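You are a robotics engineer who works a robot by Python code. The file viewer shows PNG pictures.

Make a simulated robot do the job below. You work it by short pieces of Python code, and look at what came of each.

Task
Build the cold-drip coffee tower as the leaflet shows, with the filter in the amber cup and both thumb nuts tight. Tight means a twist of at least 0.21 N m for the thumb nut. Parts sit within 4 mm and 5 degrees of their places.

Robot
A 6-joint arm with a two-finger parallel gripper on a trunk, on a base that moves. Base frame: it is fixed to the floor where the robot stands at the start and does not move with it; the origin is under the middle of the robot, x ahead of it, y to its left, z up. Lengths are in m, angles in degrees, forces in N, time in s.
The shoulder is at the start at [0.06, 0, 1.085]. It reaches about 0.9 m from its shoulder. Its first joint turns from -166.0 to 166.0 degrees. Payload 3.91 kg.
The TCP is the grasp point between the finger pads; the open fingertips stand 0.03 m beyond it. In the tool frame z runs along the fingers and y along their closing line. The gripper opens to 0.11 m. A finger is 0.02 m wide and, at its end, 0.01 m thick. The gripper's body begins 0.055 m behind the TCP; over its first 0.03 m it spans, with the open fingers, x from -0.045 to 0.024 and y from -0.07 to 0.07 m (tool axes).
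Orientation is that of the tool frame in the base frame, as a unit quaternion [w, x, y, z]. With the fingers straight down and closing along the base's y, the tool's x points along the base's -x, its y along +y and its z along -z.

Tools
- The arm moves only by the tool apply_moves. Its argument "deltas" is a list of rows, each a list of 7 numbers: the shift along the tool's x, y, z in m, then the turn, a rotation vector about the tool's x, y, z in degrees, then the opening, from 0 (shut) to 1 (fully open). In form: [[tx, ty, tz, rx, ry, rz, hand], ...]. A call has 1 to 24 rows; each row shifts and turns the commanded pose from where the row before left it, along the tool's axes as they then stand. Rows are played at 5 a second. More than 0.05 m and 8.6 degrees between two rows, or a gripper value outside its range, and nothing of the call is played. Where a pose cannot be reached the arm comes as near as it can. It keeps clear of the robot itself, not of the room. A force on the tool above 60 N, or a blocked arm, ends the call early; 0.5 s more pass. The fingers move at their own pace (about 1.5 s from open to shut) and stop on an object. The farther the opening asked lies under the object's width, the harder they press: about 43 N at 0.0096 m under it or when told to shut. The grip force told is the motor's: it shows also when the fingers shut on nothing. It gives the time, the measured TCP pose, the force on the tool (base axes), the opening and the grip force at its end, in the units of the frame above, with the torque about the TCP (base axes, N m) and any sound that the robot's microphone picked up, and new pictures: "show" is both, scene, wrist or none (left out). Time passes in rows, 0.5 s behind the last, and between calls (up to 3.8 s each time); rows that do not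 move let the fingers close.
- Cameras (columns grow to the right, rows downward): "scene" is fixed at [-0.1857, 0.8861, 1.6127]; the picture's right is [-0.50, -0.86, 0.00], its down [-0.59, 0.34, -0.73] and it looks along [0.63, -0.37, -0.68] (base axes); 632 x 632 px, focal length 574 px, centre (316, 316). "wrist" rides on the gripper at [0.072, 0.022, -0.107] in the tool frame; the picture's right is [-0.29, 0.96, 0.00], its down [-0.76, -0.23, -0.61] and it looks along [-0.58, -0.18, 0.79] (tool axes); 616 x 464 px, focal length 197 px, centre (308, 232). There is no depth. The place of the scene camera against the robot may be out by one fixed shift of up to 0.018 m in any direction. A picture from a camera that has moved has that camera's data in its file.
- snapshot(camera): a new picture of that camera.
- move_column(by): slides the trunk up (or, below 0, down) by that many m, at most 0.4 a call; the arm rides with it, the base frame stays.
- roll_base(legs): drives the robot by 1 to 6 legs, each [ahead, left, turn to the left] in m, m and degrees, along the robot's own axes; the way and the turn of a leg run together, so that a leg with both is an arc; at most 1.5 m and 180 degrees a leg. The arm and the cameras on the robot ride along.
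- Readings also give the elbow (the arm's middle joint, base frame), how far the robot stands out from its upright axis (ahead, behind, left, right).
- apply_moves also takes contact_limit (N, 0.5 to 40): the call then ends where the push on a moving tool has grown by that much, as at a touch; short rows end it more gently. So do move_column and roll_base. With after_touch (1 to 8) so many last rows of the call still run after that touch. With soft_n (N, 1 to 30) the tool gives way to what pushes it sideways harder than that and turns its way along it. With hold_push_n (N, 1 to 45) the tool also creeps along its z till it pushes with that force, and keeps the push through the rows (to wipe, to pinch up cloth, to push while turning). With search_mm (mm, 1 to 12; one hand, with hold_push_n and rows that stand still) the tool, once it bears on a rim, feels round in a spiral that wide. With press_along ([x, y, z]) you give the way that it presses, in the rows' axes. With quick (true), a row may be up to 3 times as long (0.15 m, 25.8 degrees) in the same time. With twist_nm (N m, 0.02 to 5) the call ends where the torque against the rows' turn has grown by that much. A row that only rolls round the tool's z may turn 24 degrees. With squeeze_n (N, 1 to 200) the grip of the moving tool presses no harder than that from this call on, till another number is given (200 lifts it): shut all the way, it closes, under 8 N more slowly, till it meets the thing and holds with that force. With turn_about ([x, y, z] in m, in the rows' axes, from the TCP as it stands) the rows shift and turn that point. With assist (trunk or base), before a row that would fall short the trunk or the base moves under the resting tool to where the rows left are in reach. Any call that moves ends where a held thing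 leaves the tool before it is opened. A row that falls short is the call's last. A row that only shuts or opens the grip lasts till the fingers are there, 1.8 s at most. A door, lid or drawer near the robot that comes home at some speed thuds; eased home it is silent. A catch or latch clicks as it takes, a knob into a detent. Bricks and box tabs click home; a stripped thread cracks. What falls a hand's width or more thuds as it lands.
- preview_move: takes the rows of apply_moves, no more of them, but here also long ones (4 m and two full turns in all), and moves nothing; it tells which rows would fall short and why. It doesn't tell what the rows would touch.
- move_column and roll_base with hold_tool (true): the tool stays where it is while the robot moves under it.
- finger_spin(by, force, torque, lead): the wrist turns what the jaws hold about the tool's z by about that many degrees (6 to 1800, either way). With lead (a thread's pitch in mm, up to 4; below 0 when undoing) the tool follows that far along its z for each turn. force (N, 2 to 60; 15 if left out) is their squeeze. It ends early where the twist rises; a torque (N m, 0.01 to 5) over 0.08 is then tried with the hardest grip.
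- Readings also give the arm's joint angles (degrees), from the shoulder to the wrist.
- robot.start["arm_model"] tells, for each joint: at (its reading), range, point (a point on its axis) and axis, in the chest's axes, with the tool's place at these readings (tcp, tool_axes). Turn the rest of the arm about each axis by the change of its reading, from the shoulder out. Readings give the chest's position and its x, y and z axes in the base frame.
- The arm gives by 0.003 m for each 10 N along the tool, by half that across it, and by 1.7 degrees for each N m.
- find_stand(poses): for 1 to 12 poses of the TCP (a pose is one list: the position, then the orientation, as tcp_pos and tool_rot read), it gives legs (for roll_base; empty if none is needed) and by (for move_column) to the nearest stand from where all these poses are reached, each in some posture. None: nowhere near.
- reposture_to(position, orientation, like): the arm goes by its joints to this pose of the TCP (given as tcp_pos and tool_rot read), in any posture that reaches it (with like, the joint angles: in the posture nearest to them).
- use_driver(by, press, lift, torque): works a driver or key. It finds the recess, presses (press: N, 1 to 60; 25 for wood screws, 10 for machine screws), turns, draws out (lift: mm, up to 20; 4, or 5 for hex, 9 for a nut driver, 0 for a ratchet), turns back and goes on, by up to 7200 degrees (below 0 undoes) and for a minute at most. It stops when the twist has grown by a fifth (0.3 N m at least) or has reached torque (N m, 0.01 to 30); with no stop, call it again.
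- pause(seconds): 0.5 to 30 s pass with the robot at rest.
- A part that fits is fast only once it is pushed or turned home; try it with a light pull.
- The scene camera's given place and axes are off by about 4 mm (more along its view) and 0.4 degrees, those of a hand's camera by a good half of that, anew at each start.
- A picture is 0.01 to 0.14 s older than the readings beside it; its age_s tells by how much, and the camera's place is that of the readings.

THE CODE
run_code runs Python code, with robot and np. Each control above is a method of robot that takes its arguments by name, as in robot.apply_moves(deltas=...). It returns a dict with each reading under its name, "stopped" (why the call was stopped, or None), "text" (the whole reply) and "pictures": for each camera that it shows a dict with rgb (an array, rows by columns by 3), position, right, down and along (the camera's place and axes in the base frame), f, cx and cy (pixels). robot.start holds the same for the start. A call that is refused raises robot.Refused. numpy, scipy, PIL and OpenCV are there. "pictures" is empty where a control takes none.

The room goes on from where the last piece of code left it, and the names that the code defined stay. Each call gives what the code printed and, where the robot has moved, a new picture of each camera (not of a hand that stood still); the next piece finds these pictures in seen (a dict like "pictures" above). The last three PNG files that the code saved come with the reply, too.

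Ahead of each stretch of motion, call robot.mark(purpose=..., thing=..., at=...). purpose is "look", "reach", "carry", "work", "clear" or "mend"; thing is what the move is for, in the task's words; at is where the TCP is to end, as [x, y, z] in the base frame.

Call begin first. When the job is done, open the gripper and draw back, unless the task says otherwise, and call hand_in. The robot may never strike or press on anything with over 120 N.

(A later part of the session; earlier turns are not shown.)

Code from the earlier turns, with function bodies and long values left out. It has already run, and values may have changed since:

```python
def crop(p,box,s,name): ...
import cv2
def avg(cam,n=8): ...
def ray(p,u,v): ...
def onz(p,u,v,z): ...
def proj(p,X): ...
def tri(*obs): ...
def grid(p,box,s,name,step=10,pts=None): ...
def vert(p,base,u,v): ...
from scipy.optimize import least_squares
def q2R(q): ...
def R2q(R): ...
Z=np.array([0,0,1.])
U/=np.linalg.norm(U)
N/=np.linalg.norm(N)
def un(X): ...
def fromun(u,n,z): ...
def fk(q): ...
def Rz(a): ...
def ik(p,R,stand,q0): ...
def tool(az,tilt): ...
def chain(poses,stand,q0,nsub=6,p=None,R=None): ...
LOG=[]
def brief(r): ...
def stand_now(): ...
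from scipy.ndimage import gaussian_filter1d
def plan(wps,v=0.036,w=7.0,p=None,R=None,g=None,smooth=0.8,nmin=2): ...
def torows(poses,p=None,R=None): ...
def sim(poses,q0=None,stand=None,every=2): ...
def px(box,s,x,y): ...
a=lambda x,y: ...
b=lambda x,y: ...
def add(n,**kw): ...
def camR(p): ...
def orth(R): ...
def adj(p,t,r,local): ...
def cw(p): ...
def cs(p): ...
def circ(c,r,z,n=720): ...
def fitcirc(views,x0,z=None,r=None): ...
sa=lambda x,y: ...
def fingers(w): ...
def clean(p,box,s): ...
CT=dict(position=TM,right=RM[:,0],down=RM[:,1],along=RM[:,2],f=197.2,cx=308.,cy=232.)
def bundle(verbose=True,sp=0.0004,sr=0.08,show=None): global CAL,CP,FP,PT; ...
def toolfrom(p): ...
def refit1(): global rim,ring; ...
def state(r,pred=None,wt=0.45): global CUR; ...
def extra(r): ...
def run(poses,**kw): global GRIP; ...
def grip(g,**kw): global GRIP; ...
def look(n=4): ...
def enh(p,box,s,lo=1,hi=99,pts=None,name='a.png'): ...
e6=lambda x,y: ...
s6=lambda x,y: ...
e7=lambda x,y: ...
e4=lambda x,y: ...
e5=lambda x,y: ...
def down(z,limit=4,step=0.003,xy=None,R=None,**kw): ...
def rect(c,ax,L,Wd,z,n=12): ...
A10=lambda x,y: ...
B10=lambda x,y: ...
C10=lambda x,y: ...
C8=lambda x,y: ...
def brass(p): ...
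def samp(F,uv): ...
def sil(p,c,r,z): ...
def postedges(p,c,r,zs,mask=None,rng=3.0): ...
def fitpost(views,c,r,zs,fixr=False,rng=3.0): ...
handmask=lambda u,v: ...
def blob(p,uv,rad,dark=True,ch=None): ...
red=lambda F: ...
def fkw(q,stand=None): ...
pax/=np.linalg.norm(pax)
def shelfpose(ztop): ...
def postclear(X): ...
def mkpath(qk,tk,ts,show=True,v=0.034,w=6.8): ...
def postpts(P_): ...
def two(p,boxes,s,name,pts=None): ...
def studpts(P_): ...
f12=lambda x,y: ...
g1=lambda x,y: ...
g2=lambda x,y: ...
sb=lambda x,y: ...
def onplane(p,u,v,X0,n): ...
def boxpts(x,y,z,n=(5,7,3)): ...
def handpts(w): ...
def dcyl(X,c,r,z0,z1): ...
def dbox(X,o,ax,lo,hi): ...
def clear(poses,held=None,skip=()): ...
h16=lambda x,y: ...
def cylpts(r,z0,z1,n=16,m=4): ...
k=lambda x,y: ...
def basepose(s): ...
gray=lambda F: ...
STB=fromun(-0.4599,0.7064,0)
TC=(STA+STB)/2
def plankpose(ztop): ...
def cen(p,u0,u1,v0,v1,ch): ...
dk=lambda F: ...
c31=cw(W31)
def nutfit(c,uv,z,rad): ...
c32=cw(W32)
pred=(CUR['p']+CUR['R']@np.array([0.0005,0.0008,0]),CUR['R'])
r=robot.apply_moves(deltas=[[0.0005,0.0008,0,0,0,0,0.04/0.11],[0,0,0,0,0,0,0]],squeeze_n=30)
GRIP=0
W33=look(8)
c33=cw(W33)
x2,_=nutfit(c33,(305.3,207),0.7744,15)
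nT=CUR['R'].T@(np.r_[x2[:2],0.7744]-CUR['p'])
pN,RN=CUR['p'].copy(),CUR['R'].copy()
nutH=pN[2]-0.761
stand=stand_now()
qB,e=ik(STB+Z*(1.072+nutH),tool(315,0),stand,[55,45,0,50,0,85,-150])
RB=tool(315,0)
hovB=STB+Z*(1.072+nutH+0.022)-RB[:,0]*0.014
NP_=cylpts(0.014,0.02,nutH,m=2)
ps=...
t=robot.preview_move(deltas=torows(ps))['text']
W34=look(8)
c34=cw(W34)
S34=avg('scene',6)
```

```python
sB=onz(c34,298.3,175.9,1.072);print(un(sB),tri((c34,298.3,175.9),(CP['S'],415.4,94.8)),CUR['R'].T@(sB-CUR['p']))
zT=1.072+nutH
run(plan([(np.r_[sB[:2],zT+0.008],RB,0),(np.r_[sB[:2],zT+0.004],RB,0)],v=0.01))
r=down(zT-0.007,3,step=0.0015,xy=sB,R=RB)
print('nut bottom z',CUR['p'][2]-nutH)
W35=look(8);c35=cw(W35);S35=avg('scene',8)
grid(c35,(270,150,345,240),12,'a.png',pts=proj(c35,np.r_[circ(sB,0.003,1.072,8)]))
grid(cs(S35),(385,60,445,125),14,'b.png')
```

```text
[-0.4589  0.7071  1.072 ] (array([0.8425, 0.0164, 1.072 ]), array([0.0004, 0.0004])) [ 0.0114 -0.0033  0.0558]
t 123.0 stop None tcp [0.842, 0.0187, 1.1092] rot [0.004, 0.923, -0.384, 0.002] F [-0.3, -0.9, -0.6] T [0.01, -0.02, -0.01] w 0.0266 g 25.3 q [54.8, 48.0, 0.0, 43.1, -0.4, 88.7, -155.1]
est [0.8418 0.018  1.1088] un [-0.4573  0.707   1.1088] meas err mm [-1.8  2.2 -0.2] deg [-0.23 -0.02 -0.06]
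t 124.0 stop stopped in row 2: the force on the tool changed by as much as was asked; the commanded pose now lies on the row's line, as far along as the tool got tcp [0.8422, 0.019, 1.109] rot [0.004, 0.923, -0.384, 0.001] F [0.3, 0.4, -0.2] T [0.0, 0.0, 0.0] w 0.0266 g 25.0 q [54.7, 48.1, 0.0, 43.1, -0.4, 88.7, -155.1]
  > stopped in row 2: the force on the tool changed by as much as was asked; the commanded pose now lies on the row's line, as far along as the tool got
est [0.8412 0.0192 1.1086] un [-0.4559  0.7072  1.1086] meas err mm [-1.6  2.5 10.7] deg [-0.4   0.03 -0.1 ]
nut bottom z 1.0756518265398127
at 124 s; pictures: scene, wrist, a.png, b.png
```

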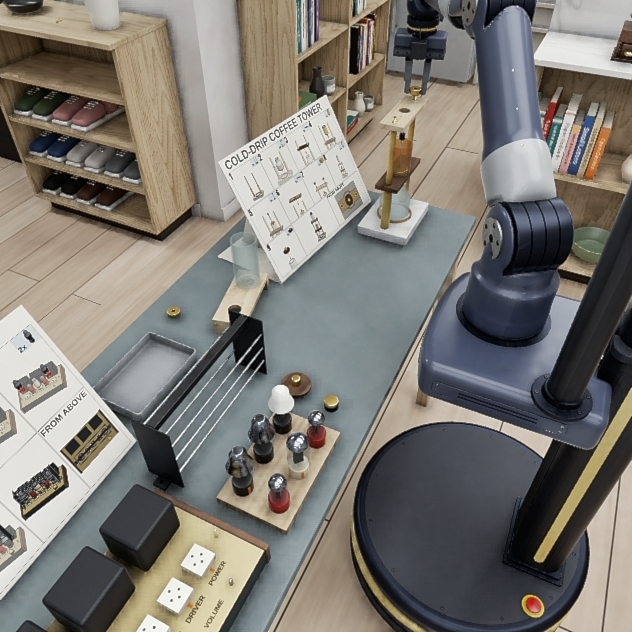

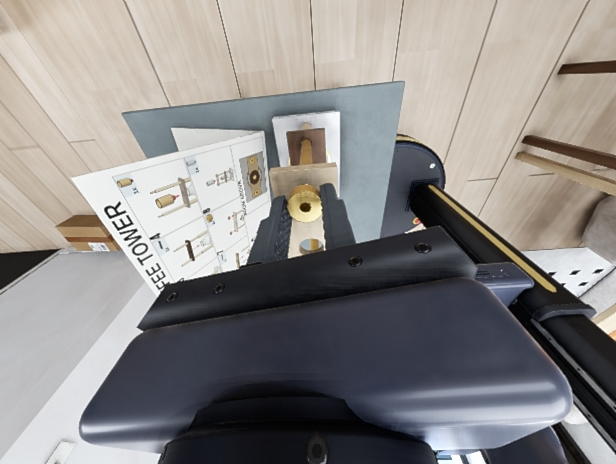

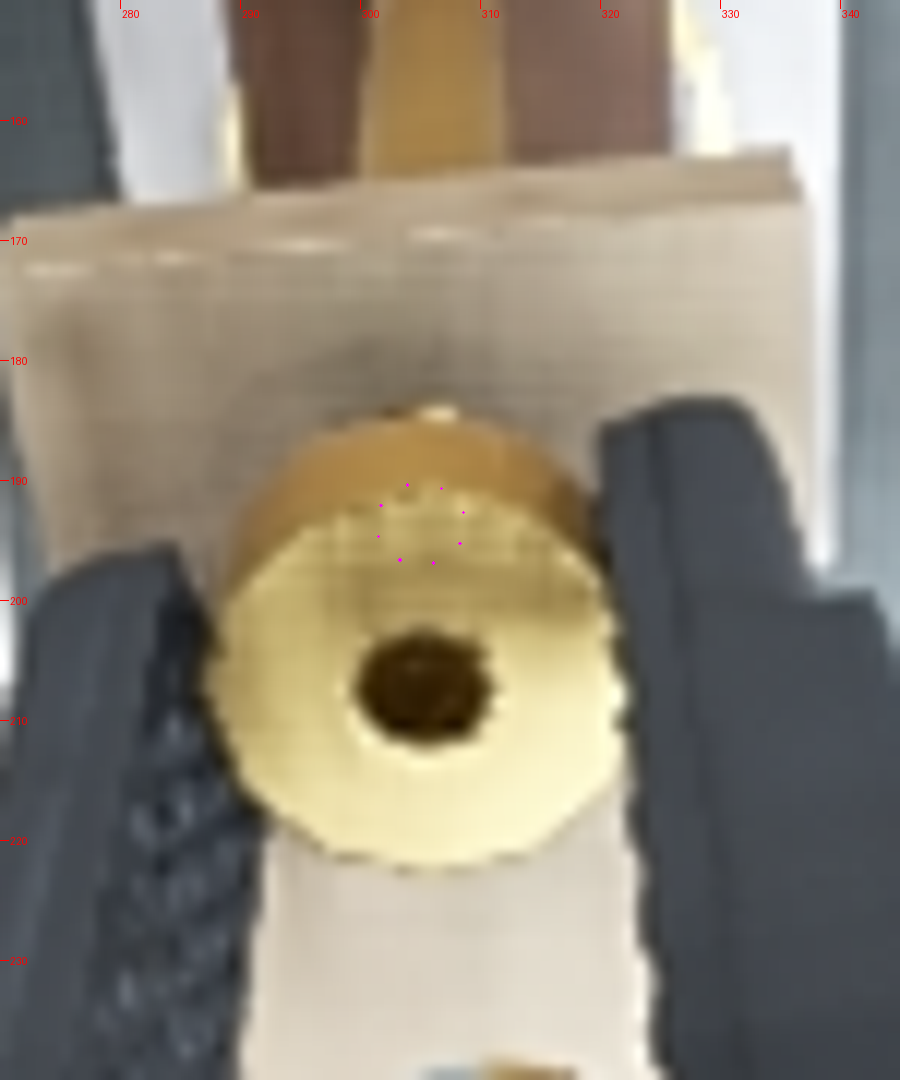

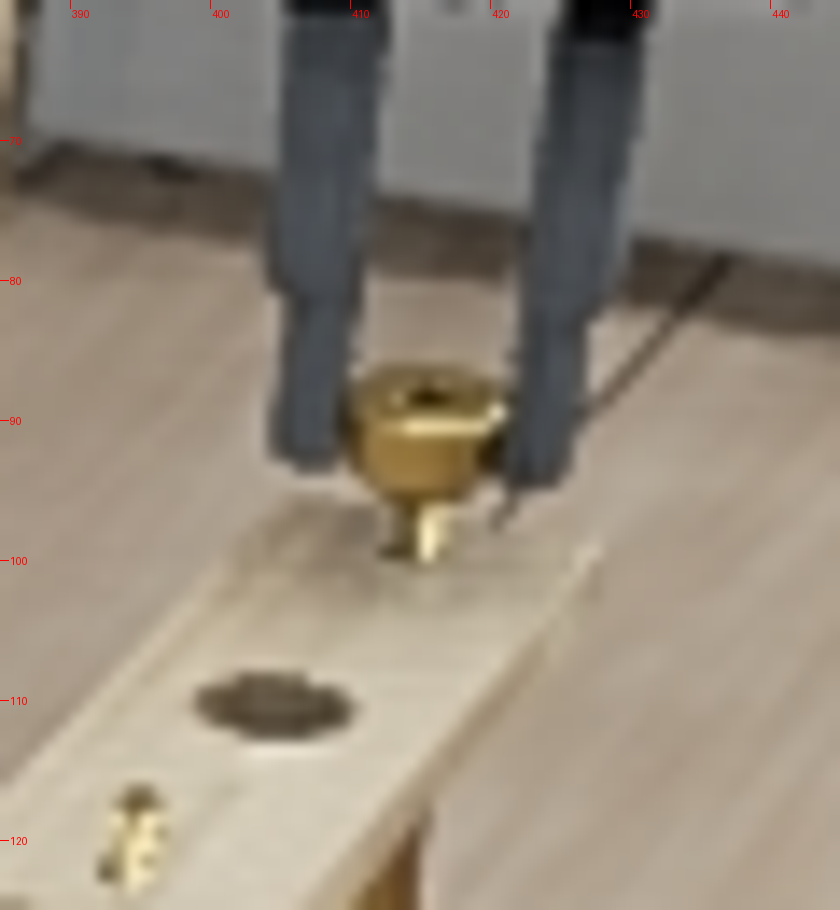

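```python
two(W34,[(252,140,282,170),(312,135,342,165),(290,215,322,247)],14,'a.png')
two(W35,[(255,155,285,185),(320,152,350,182),(292,228,328,260)],14,'b.png')
print(LOG[-1]['chest axes'],LOG[-2]['chest axes'],LOG[-3]['chest axes'])
print([ (l['tcp_pos'],l['joint angles']) for l in LOG[-3:]], CUR['pc'])
```

```text
[[0.8241, 0.5664, -0.0006], [-0.5664, 0.8241, 0.0007], [0.0009, -0.0003, 1.0]] [[0.8241, 0.5664, -0.0005], [-0.5664, 0.8241, 0.0007], [0.0008, -0.0003, 1.0]] [[0.8241, 0.5664, -0.0005], [-0.5664, 0.8241, 0.0006], [0.0008, -0.0002, 1.0]]
[([0.8334, 0.022, 1.1279], [54.9, 45.9, 0.0, 43.5, 0.2, 90.7, -155.3]), ([0.842, 0.0187, 1.1092], [54.8, 48.0, 0.0, 43.1, -0.4, 88.7, -155.1]), ([0.8422, 0.019, 1.109], [54.7, 48.1, 0.0, 43.1, -0.4, 88.7, -155.1])] [0.8401 0.0195 1.1081]
at 124 s; pictures: a.png, b.png
```

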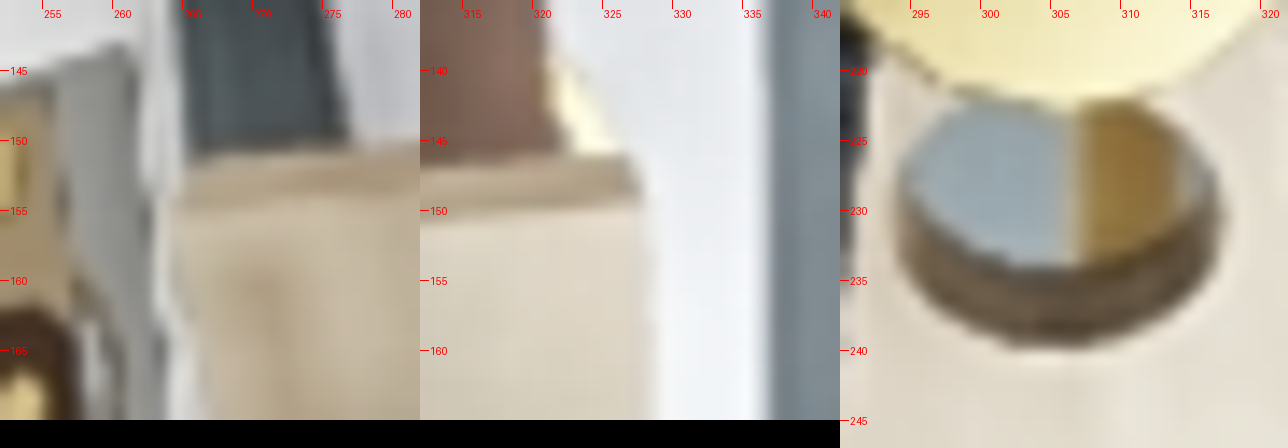

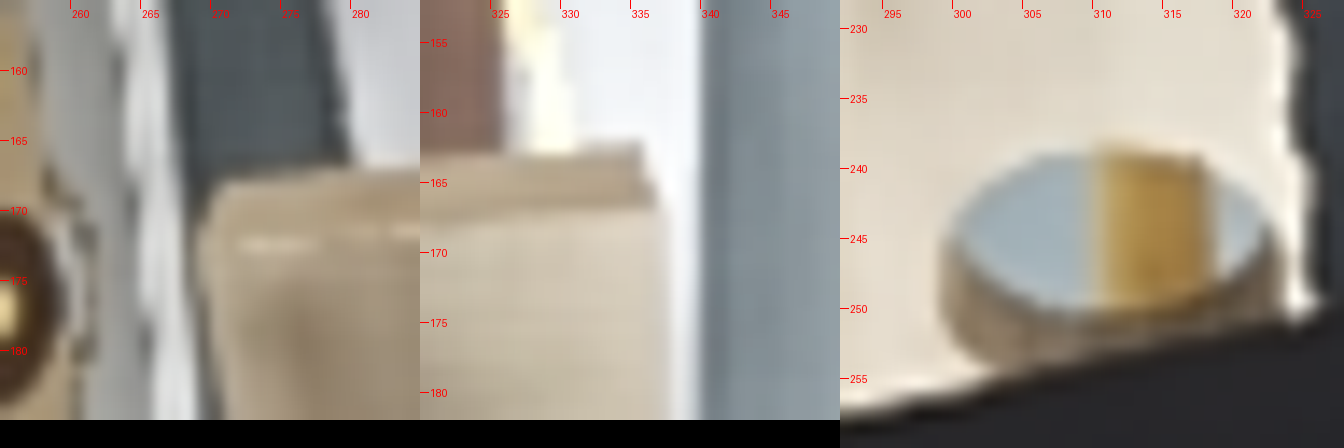

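```python
for z in (1.059,):
    a1,a2=onz(c34,264.0,154.8,z),onz(c34,327.9,149.3,z);b1,b2=onz(c35,268.9,172.5,z),onz(c35,337.3,166.6,z)
    print(un(a1),un(a2),np.linalg.norm(a1-a2),un(b1),un(b2),np.linalg.norm(b1-b2))
    sh=((b1+b2)-(a1+a2))/2;print('shift',un(sh)*1000)
    print('stud - nut',un(sB+sh-(CUR['p']+CUR['R']@np.array([0,0,nutH])))*1000)
m1=fitcirc([(c34,[(294,229),(296,224.5),(317.5,230),(314,224),(315,236),(305.5,240),(297,236.3)])],np.r_[TC[:2],1.059,0.0133],z=1.059,r=0.0133)
m2=fitcirc([(c35,[(299,247),(301.5,241.7),(310.5,238.5),(319,240.3),(323.6,246),(300.5,252)])],np.r_[TC[:2],1.059,0.0133],z=1.059,r=0.0133)
print('scene nut',un(vert(cs(S35),CUR['p'],415.6,88.2)),un(vert(cs(S34),STB+0.0114*U,417.6,80.9)))
```

```text
[-0.4757  0.7356  1.059 ] [-0.4746  0.68    1.059 ] 0.05562806490248357 [-0.4745  0.7353  1.059 ] [-0.4736  0.6794  1.059 ] 0.05594482141604731
shift [ 1.077  -0.4048  0.    ]
stud - nut [-1.7041 -0.3103 -3.6526]
circle [0.8049 0.0753 1.059  0.0133] un [-0.3892  0.7086  1.059 ] rms 0.17
circle [0.8043 0.0759 1.059  0.0133] un [-0.3884  0.7084  1.059 ] rms 0.11
scene nut [-0.456   0.7067  1.0882] [-0.4497  0.7022  1.1077]
at 124 s; pictures: none, as the robot has not moved
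```

```python
def rel(dw,n=1,g=None,**kw):
    g=GRIP if g is None else g;d=CUR['R'].T@np.array(dw)/n
    pred=(CUR['p']+np.array(dw),CUR['R'])
    r=robot.apply_moves(deltas=[[float(d[0]),float(d[1]),float(d[2]),0,0,0,g/0.11]]*n,**kw);state(r,None if r['stopped'] else pred);brief(r);extra(r);print('est',un(CUR['p']));return r
rel(-0.0017*U-0.0003*N-0.0012*Z,2)
W36=look(8);c36=cw(W36)
def track(pa,pb,pts,z,half=0.006,res=0.0002):
    """world shift of planar patches (height z) between two pictures"""
    out=[];g=np.arange(-half,half+1e-9,res);XX,YY=np.meshgrid(g,g)
    for P_ in pts:
        G0=np.stack([P_[0]+XX,P_[1]+YY,np.full(XX.shape,z)],-1)
        def get(p,d):
            V=np.stack([samp(p['rgb'][...,k].astype(float),proj(p,G0+np.r_[d,0])) for k in range(3)]);V=V-V.mean((1,2),keepdims=True);return V/np.linalg.norm(V)
        A=get(pa,np.zeros(2));s=least_squares(lambda d:(get(pb,d*1e-3)-A).ravel(),[0,0],diff_step=None,x_scale=1,jac='3-point');out.append(np.r_[s.x*1e-3,0])
    return np.array(out)
t=track(c35,c36,[b1,b2],1.059,half=0.004);print([un(x)*1000 for x in t])
def studoff(sh_): return un(sB+sh_-(CUR['p']+CUR['R']@np.array([0,0,nutH])))*1000
print('stud - nut',studoff(sh+t.mean(0)))
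two(W36,[(255,155,285,185),(320,152,350,182),(292,228,328,260)],14,'b.png')
```

```text
t 124.6 stop None tcp [0.8421, 0.0175, 1.1083] rot [0.004, 0.923, -0.384, 0.001] F [-0.1, 1.3, 1.6] T [-0.03, 0.0, -0.01] w 0.0266 g 25.3 q [54.8, 48.3, 0.0, 42.7, -0.3, 88.9, -155.2]
est [-0.4576  0.707   1.1077]
[array([-1.3873, -0.3252,  0.    ]), array([-1.169 , -0.0871,  0.    ])]
stud - nut [-1.3286 -0.3352 -2.8309]
at 125 s; pictures: scene, wrist, b.png
```

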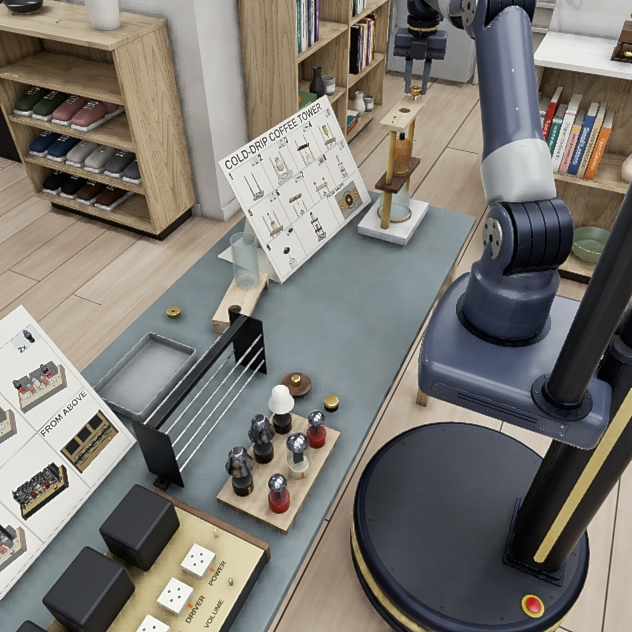

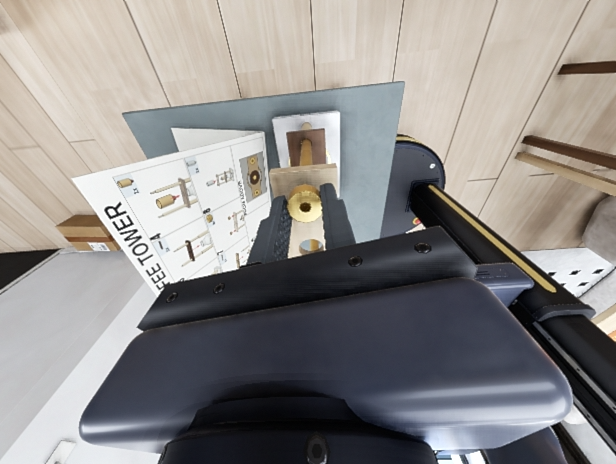

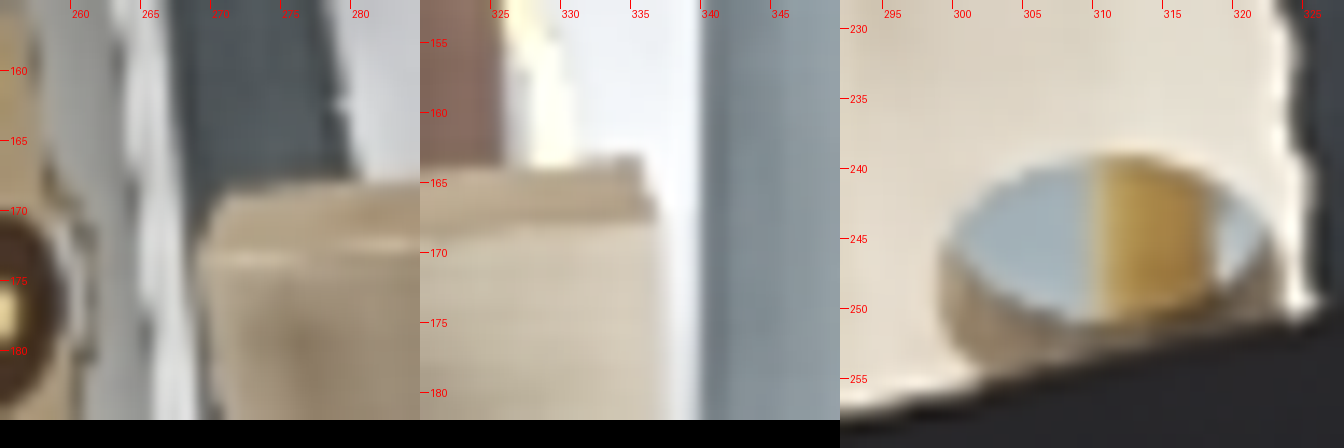

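```python
nutH=pN[2]-0.759
rel(-0.0012*U-0.0003*N+0.0012*Z,2)
W37=look(8);c37=cw(W37)
t=track(c35,c37,[b1,b2],1.059,half=0.004);print([un(x)*1000 for x in t])
print('stud - nut',studoff(sh+t.mean(0)))
two(W37,[(255,155,285,185),(320,152,350,182),(292,228,328,260)],14,'b.png')
```

```text
t 125.5 stop None tcp [0.8433, 0.0142, 1.1075] rot [-0.001, 0.924, -0.383, 0.0] F [0.5, 0.7, -1.7] T [0.02, -0.01, 0.01] w 0.0266 g 25.1 q [55.2, 48.6, 0.0, 42.2, 0.1, 89.1, -155.5]
est [-0.4597  0.7064  1.1084]
[array([-1.1102, -0.9112,  0.    ]), array([ 0.3609, -0.517 ,  0.    ])]
stud - nut [ 1.5857 -0.36   -1.4694]
at 126 s; pictures: scene, wrist, b.png
```

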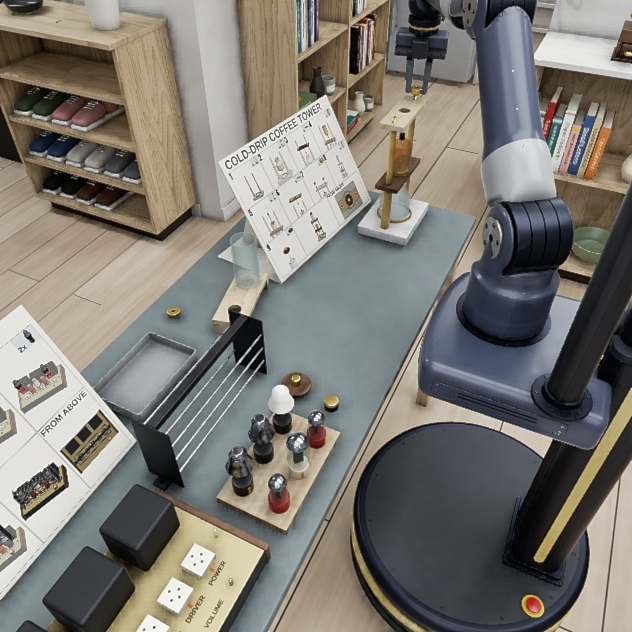

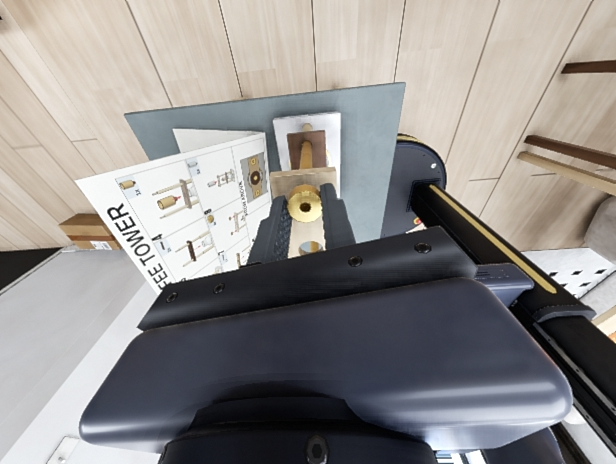

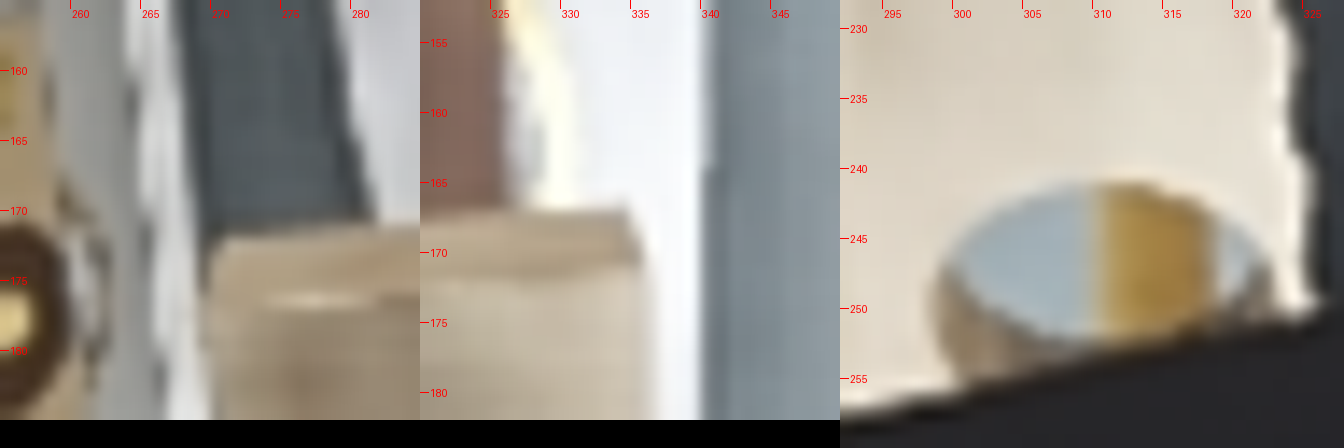

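```python
def register(pref,pnew,feats,half=4.0,verbose=True):
    """feats: (u,v,z) in the reference picture. Returns the new camera, moved so that the patches agree."""
    g=np.arange(-half,half+0.01,0.5);XX,YY=np.meshgrid(g,g);Gs=[];As=[]
    Fr=cv2.GaussianBlur(pref['rgb'].astype(np.float32),(0,0),0.7);Fn=cv2.GaussianBlur(pnew['rgb'].astype(np.float32),(0,0),0.7)
    def get(F,uv):
        V=np.stack([samp(F[...,k],uv) for k in range(3)]);V=V-V.mean(1,keepdims=True);return (V/np.linalg.norm(V)).ravel()
    for u,v,z in feats:
        uv=np.stack([u+XX.ravel(),v+YY.ravel()],1);Gs.append(np.array([onz(pref,a_,b_,z) for a_,b_ in uv]));As.append(get(Fr,uv))
    def cam(x): return adj(pnew,x[:3]*1e-3,np.radians(x[3:]),False)
    wts=np.ones(len(feats))
    def f(x):
        c=cam(x);return np.r_[np.concatenate([(get(Fn,proj(c,G_))-A_)*w_/0.04 for G_,A_,w_ in zip(Gs,As,wts)]),x[:3]/1.5,x[3:]/0.3]
    x=np.zeros(6)
    for it in range(3):
        s=least_squares(f,x,jac='3-point',diff_step=None,x_scale=[1,1,1,.2,.2,.2]);x=s.x
        c=cam(x);e=np.array([np.linalg.norm(get(Fn,proj(c,G_))-A_) for G_,A_ in zip(Gs,As)]);wts=1/np.sqrt(1+(e/0.2)**2)
    if verbose: print('pose corr',x.round(2),'patch err',e.round(2))
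    return cam(x)
def toolof(c):
    ct=adj(CT,CAL[6:9],CAL[9:12],True);R=camR(c)@camR(ct).T;return c['position']-R@ct['position'],R
grid(W34,(240,90,360,260),7,'a.png')
FE34=[(266,152.5,1.05),(326,147.5,1.05),(290,149,1.047),(313,147,1.047),(328,165,1.059),(266.5,168,1.059),(295,230,1.057),(316.5,230,1.057),(284,121,0.903),(320,119,0.903),(272,109,0.775),(336,104,0.775),(254,170,0.805)]
for nm,c_ in (('35',c35),('36',c36),('37',c37)):
    cc_=register(c34,c_,FE34,half=3.5);p_,R_=toolof(cc_);print(nm,'stud - nut',un(sB-(p_+R_@np.array([0,0,nutH])))*1000,'tilt',np.degrees(un(R_[:,2])[:2]).round(2))
```

```text
pose corr [-1.95 -1.64 -1.87  0.21 -0.44  0.08] patch err [0.49 0.78 0.16 0.17 0.89 1.05 0.86 0.98 0.14 0.08 0.09 0.14 0.15]
35 stud - nut [-2.3507  1.5286  0.2204] tilt [-0.38  0.24]
pose corr [-2.48 -1.01 -0.81  0.26 -0.45 -0.01] patch err [0.5  0.84 0.17 0.15 0.83 1.06 0.78 0.99 0.14 0.12 0.1  0.11 0.18]
36 stud - nut [-1.582   1.5967 -0.0646] tilt [-0.33  0.23]
pose corr [-1.41 -2.19 -0.73  0.36 -0.4  -0.01] patch err [0.42 0.64 0.15 0.15 0.52 1.03 0.63 1.12 0.1  0.11 0.09 0.08 0.09]
37 stud - nut [ 1.7291  1.8152 -0.9334] tilt [-0.04  0.47]
at 126 s; pictures: a.png
```

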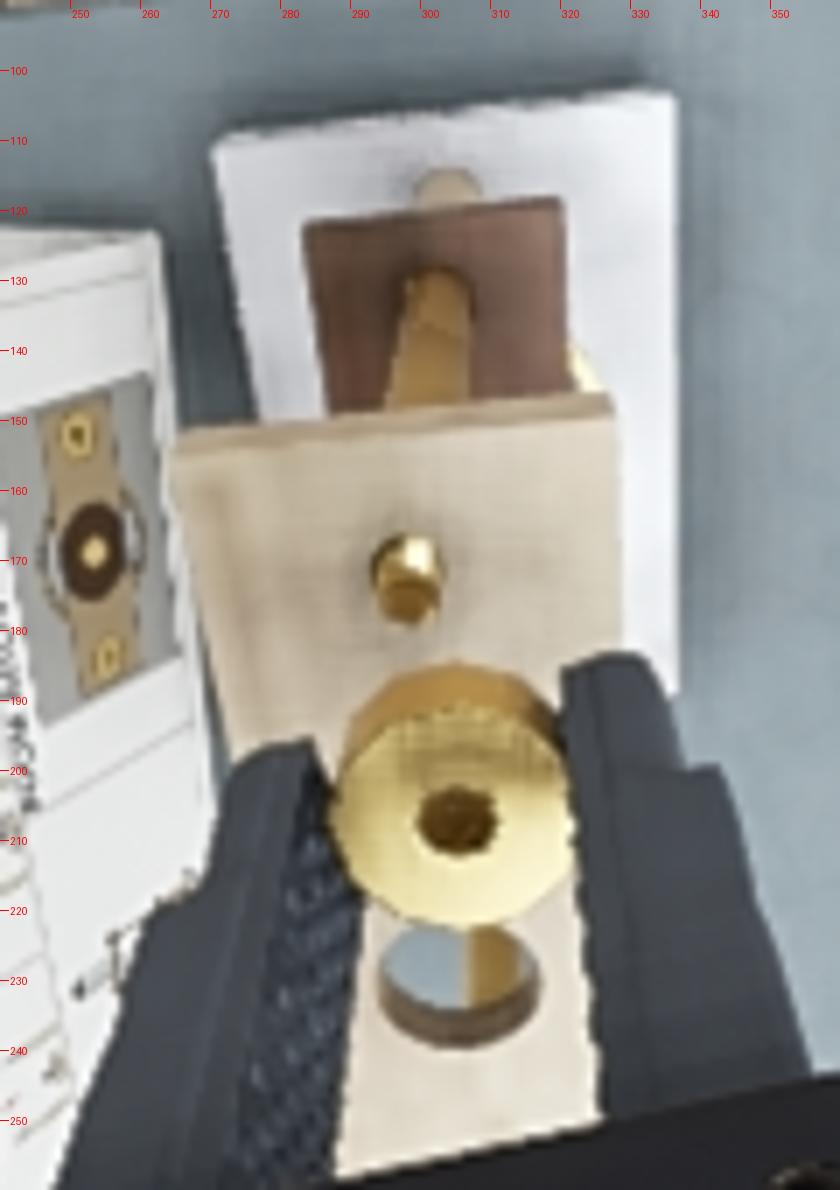

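```python
def edge_along(p,P0,P1,n=12,rng=2.5,ch=None):
    """sub-pixel image points of the edge near the 3D segment P0-P1"""
    F=p['rgb'].astype(float);out=[]
    for s_ in np.linspace(0,1,n):
        X=P0+(P1-P0)*s_;a0=proj(p,X);t=proj(p,X+(P1-P0)*1e-3)-a0;t/=np.linalg.norm(t);nn=np.array([t[1],-t[0]])
        s=np.arange(-rng-1,rng+1.01,0.05);uv=a0+s[:,None,None]*nn+np.array([-.7,0,.7])[None,:,None]*t
        V=np.stack([samp(F[...,k],uv).mean(1) for k in range(3)],1);g=np.linalg.norm(gaussian_filter1d(V,10,axis=0,order=1),axis=1);g[:20]=0;g[-20:]=0
        out.append(a0+s[g.argmax()]*nn)
    return np.array(out)
e1=-pax;e2=np.cross(Z,e1)*-1
if e2@N<0:e2=-e2
def plankmeas(c,d=np.zeros(3)):
    o=sB+d;o[2]=0
    end=edge_along(c,o-e1*0.0165-e2*0.017+Z*1.0475,o-e1*0.0165+e2*0.017+Z*1.0475,n=16)
    rgt=edge_along(c,o-e1*0.015-e2*0.0278+Z*1.0595,o-e1*0.004-e2*0.0278+Z*1.0595)
    lft=edge_along(c,o-e1*0.015+e2*0.0278+Z*1.0595,o-e1*0.002+e2*0.0278+Z*1.0595,rng=1.5)
    m=lambda E,z,e:np.median([(onz(c,*q,z)-sB)@e for q in E])*1000
    return np.array([m(end,1.0475,e1),m(rgt,1.0595,e2),m(lft,1.0595,e2)])
ref=plankmeas(c34);print(ref)
for nm,c_ in (('35',c35),('36',c36),('37',c37)):
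    mm=plankmeas(c_);d_=mm-ref;p_,R_=toolof(c_)
    st_=sB+(d_[0]*e1+d_[1:].mean()*e2)*1e-3;print(nm,mm.round(2),'stud - nut',un(st_-(p_+R_@np.array([0,0,nutH])))*1000)
```

```text
[-16.0894 -27.4082  29.1113]
35 [-15.09 -29.62  28.65] stud - nut [-1.7541 -1.2205 -1.6527]
36 [-16.29 -29.71  28.41] stud - nut [-1.2926 -1.2217 -0.8309]
37 [-15.08 -29.87  28.94] stud - nut [ 1.9118 -0.5445 -1.4694]
at 126 s; pictures: none, as the robot has not moved
```

```python
rel(0.0017*U+0.0005*N+0.0008*Z,2)
W38=look(8);c38=cw(W38)
mm=plankmeas(c38);d_=mm-ref;p_,R_=toolof(c38)
st_=sB+(d_[0]*e1+d_[2]*e2)*1e-3;print(mm.round(2),'stud - nut',un(st_-(p_+R_@np.array([0,0,nutH])))*1000)
two(W38,[(255,155,285,185),(320,152,350,182),(292,228,328,260)],14,'b.png')
```

```text
t 126.1 stop None tcp [0.8435, 0.017, 1.1095] rot [-0.001, 0.924, -0.383, 0.001] F [-0.7, -1.0, -1.4] T [0.01, -0.01, 0.02] w 0.0266 g 25.5 q [55.0, 48.5, 0.0, 42.0, 0.1, 89.3, -155.4]
est [-0.4584  0.7074  1.1095]
[-14.45 -29.8   28.59] stud - nut [ 1.1907 -0.7522 -2.5855]
at 126 s; pictures: scene, wrist, b.png
```

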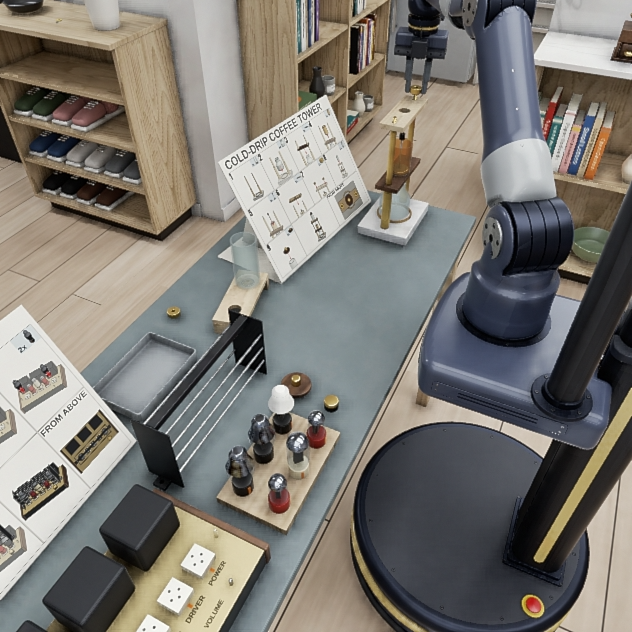

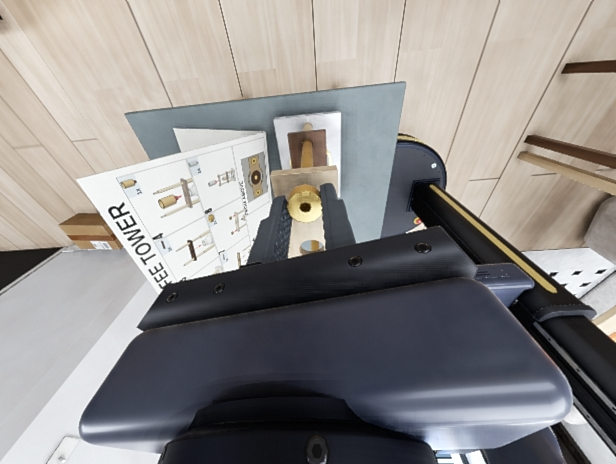

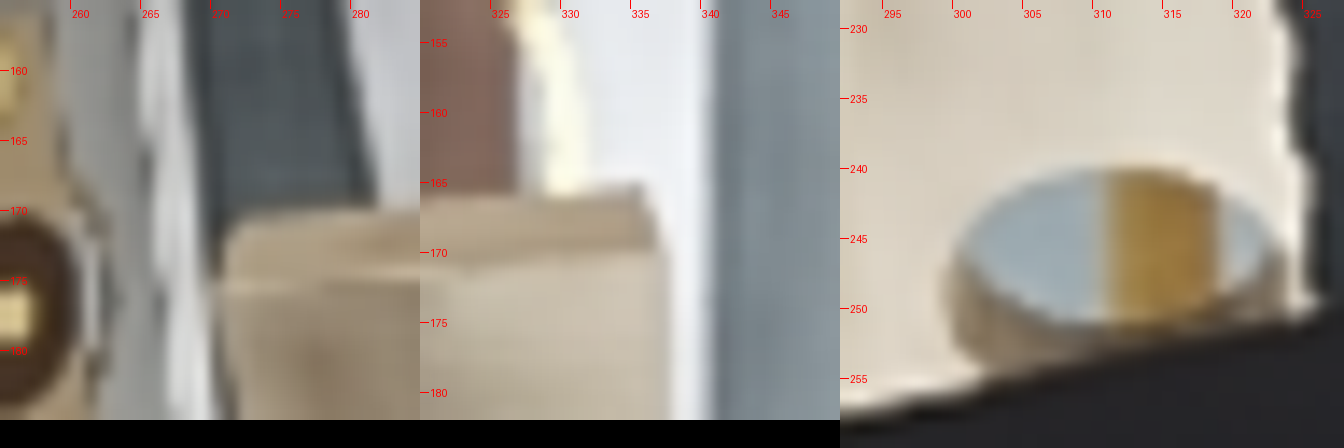

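```python
d1=CUR['R'].T@(0.0009*U-0.0006*N);dz=CUR['R'].T@(-0.001*Z)
rows=[[float(d1[0]),float(d1[1]),float(d1[2]),0,0,0,0]]+[[float(dz[0]),float(dz[1]),float(dz[2]),0,0,0,0]]*10
r=robot.apply_moves(deltas=rows,contact_limit=4);state(r);brief(r);extra(r);print(un(CUR['p']),'nut bottom',CUR['p'][2]-nutH)
W39=look(8);c39=cw(W39);S39=avg('scene',8)
mm=plankmeas(c39);d_=mm-ref;p_,R_=toolof(c39)
st_=sB+(d_[0]*e1+d_[2]*e2)*1e-3;print(mm.round(2),'stud - nut',un(st_-(p_+R_@np.array([0,0,nutH])))*1000)
grid(cs(S39),(385,60,445,125),14,'b.png')
```

```text
t 127.7 stop stopped in row 5: the force on the tool changed by as much as was asked; the commanded pose now lies on the row's line, as far along as the tool got tcp [0.8431, 0.0186, 1.1085] rot [-0.001, 0.924, -0.383, 0.0] F [-0.4, 0.3, -0.1] T [-0.02, 0.0, -0.02] w 0.0266 g 25.5 q [54.9, 48.3, 0.0, 42.7, 0.1, 88.9, -155.3]
  > stopped in row 5: the force on the tool changed by as much as was asked; the commanded pose now lies on the row's line, as far along as the tool got
[-0.457   0.7079  1.1086] nut bottom 1.0736661610540494
[-15.09 -29.15  28.83] stud - nut [-0.8631 -1.0925 -1.6662]
at 128 s; pictures: scene, wrist, b.png
```

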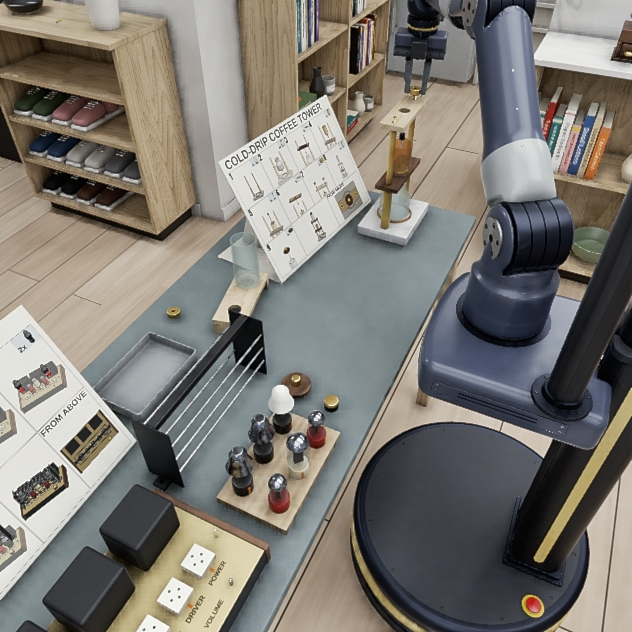

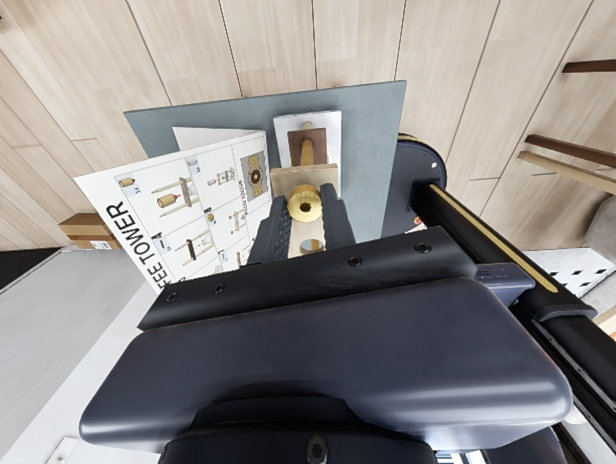

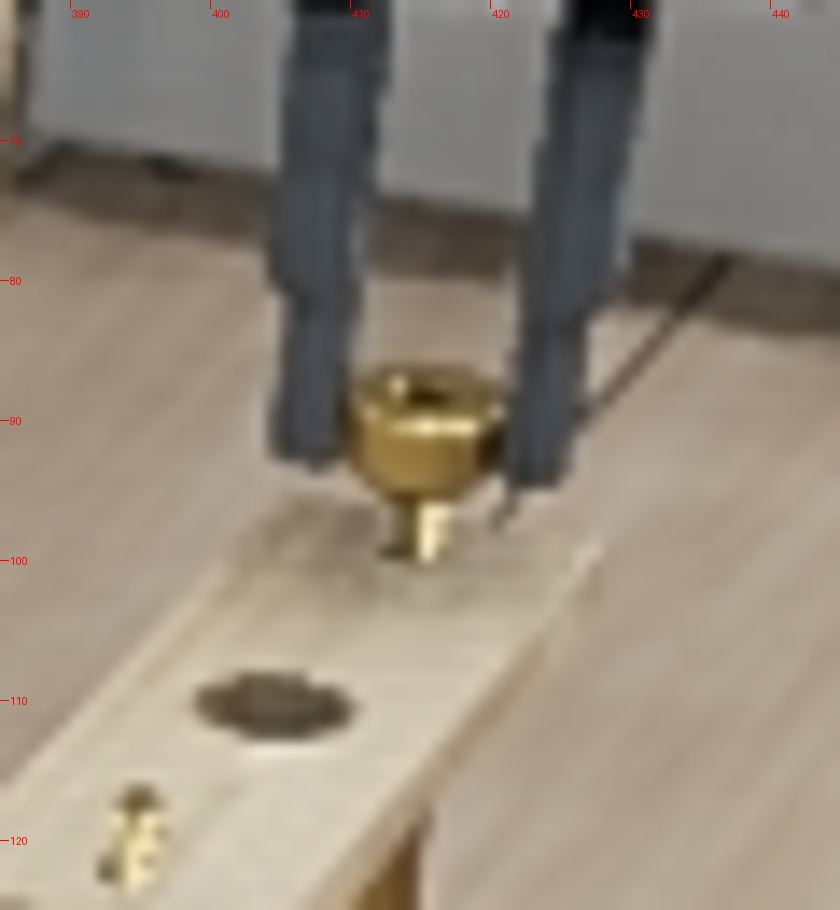

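```python
robot.mark(purpose='work',thing='thumb nut',at=np.r_[sB[:2],1.0595+nutH].tolist())
z0=CUR['p'][2]
rows=[[0,0,0,0,0,0,0]]*2+[[0,0,0,0,0,10,0]]+[[0,0,0,0,0,20,0]]*14+[[0,0,0,0,0,10,0]]
r=robot.apply_moves(deltas=rows,hold_push_n=5,twist_nm=0.15);state(r);print(r['text']);print(un(CUR['p']),'sank',(z0-CUR['p'][2])*1000)
W40=look(6);c40=cw(W40);S40=avg('scene',8)
grid(c40,(260,140,360,260),8,'a.png')
grid(cs(S40),(385,60,445,125),14,'b.png')
```

```text
time_s: 131.7
tcp_pos: [0.8413, 0.0175, 1.1082]
tool_rot: [-0.001, 0.992, 0.13, 0.002]
force: [0.6, 0.9, 4.6]
ft_torque: [-0.01, -0.09, 0.04]
gripper_width: 0.0266
grasp_force: 25.7
joint angles: [55.0, 48.2, 0.0, 42.8, 0.2, 88.8, 144.6]
elbow: [0.5257, 0.1352, 1.3506]
joints allow a turn about the tool's z of: [20.0, -310.0]
trunk travel left (down, up): [-0.525, 0.065]
robot x, y, heading: [0.2406, 0.1897, 34.4]
stands out: [0.484, 0.296, 0.296, 0.551]
chest position: [0.2419, 0.1883, 1.0837]
chest axes: [[0.8241, 0.5664, -0.0005], [-0.5664, 0.8241, 0.0005], [0.0006, -0.0001, 1.0]]
[-0.4573  0.7066  1.1081] sank 0.5082704057808307
at 132 s; pictures: scene, wrist, a.png, b.png
```

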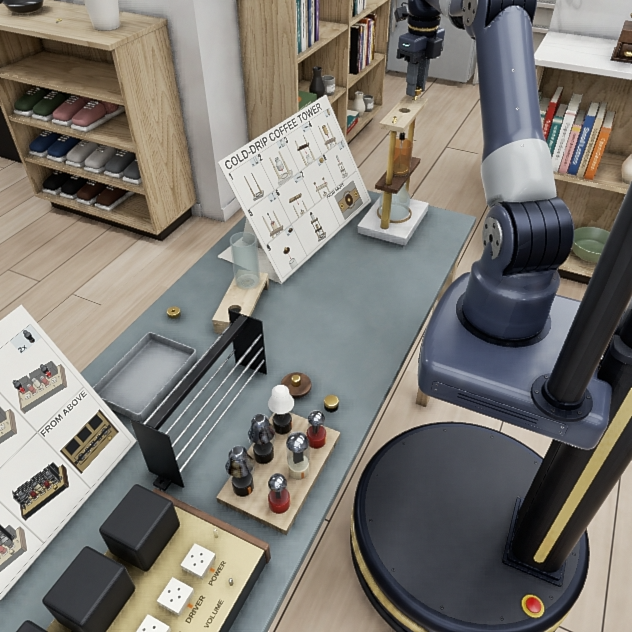

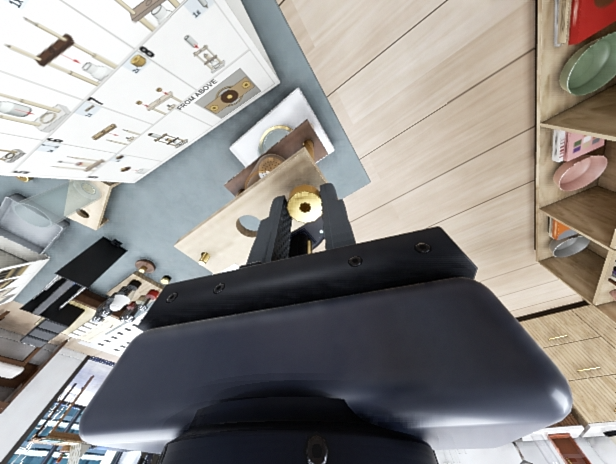

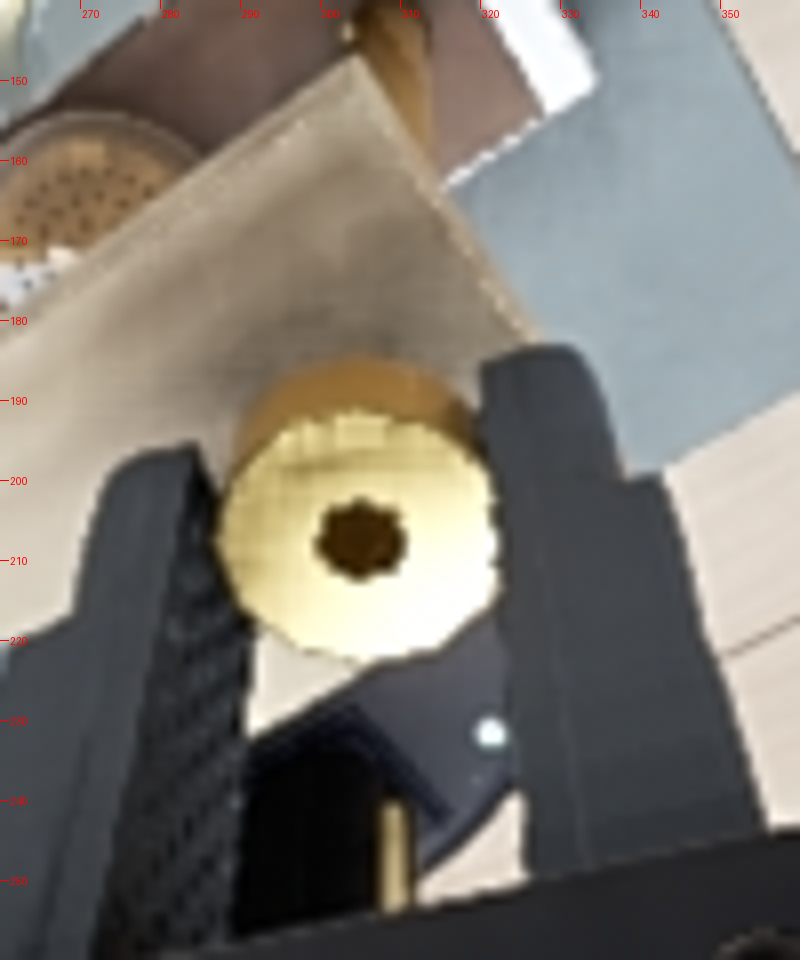

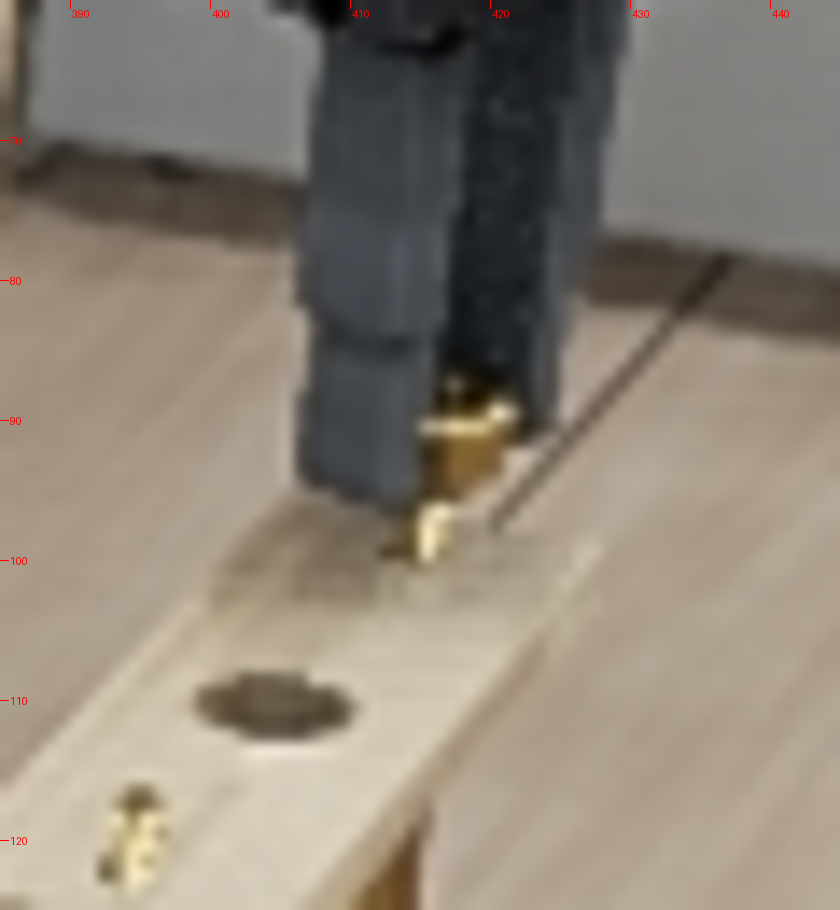

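```python
def plankmeas2(c):
    o=sB.copy();o[2]=0
    end=edge_along(c,o-e1*0.0165+e2*0.004+Z*1.0475,o-e1*0.0165+e2*0.024+Z*1.0475,n=16)
    bk=edge_along(c,o-e1*0.008+e2*0.0285+Z*1.0475,o+e1*0.03+e2*0.0285+Z*1.0475,n=16)
    fr=edge_along(c,o-e1*0.008-e2*0.027+Z*1.0595,o+e1*0.002-e2*0.027+Z*1.0595)
    m=lambda E,z,e:np.median([(onz(c,*q,z)-sB)@e for q in E])*1000
    grid(c,(260,140,360,260),8,'a.png',pts=np.r_[end,bk,fr])
    return np.array([m(end,1.0475,e1),m(bk,1.0475,e2),m(fr,1.0595,e2)])
mm=plankmeas2(c40);print(mm,ref)
p_,R_=toolof(c40);st_=sB+((mm[0]-ref[0])*e1+((mm[1]+mm[2])/2-(ref[1]+ref[2])/2)*e2)*1e-3;print('stud - nut',un(st_-(p_+R_@np.array([0,0,nutH])))*1000)
z1=CUR['p'][2]
r=robot.apply_moves(deltas=[[0,0,-0.0009,0,0,0,0]]*4+[[0,0,0,0,0,0,0]]*3,contact_limit=9);state(r);brief(r);extra(r);print('rose',(CUR['p'][2]-z1)*1000)
```

```text
[-16.3131  27.3426 -25.3314] [-16.0894 -27.4082  29.1113]
stud - nut [-1.8215  0.4976 -1.1584]
t 133.2 stop None tcp [0.8425, 0.0177, 1.1103] rot [-0.002, 0.992, 0.13, 0.002] F [-0.8, 0.3, 0.5] T [0.04, 0.04, -0.02] w 0.0266 g 25.3 q [55.0, 48.3, 0.0, 42.3, 0.2, 89.3, 144.7]
  > mean force: [0.08, 0.08, -0.7]
rose 2.036749886991318
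at 133 s; pictures: scene, wrist, a.png
```

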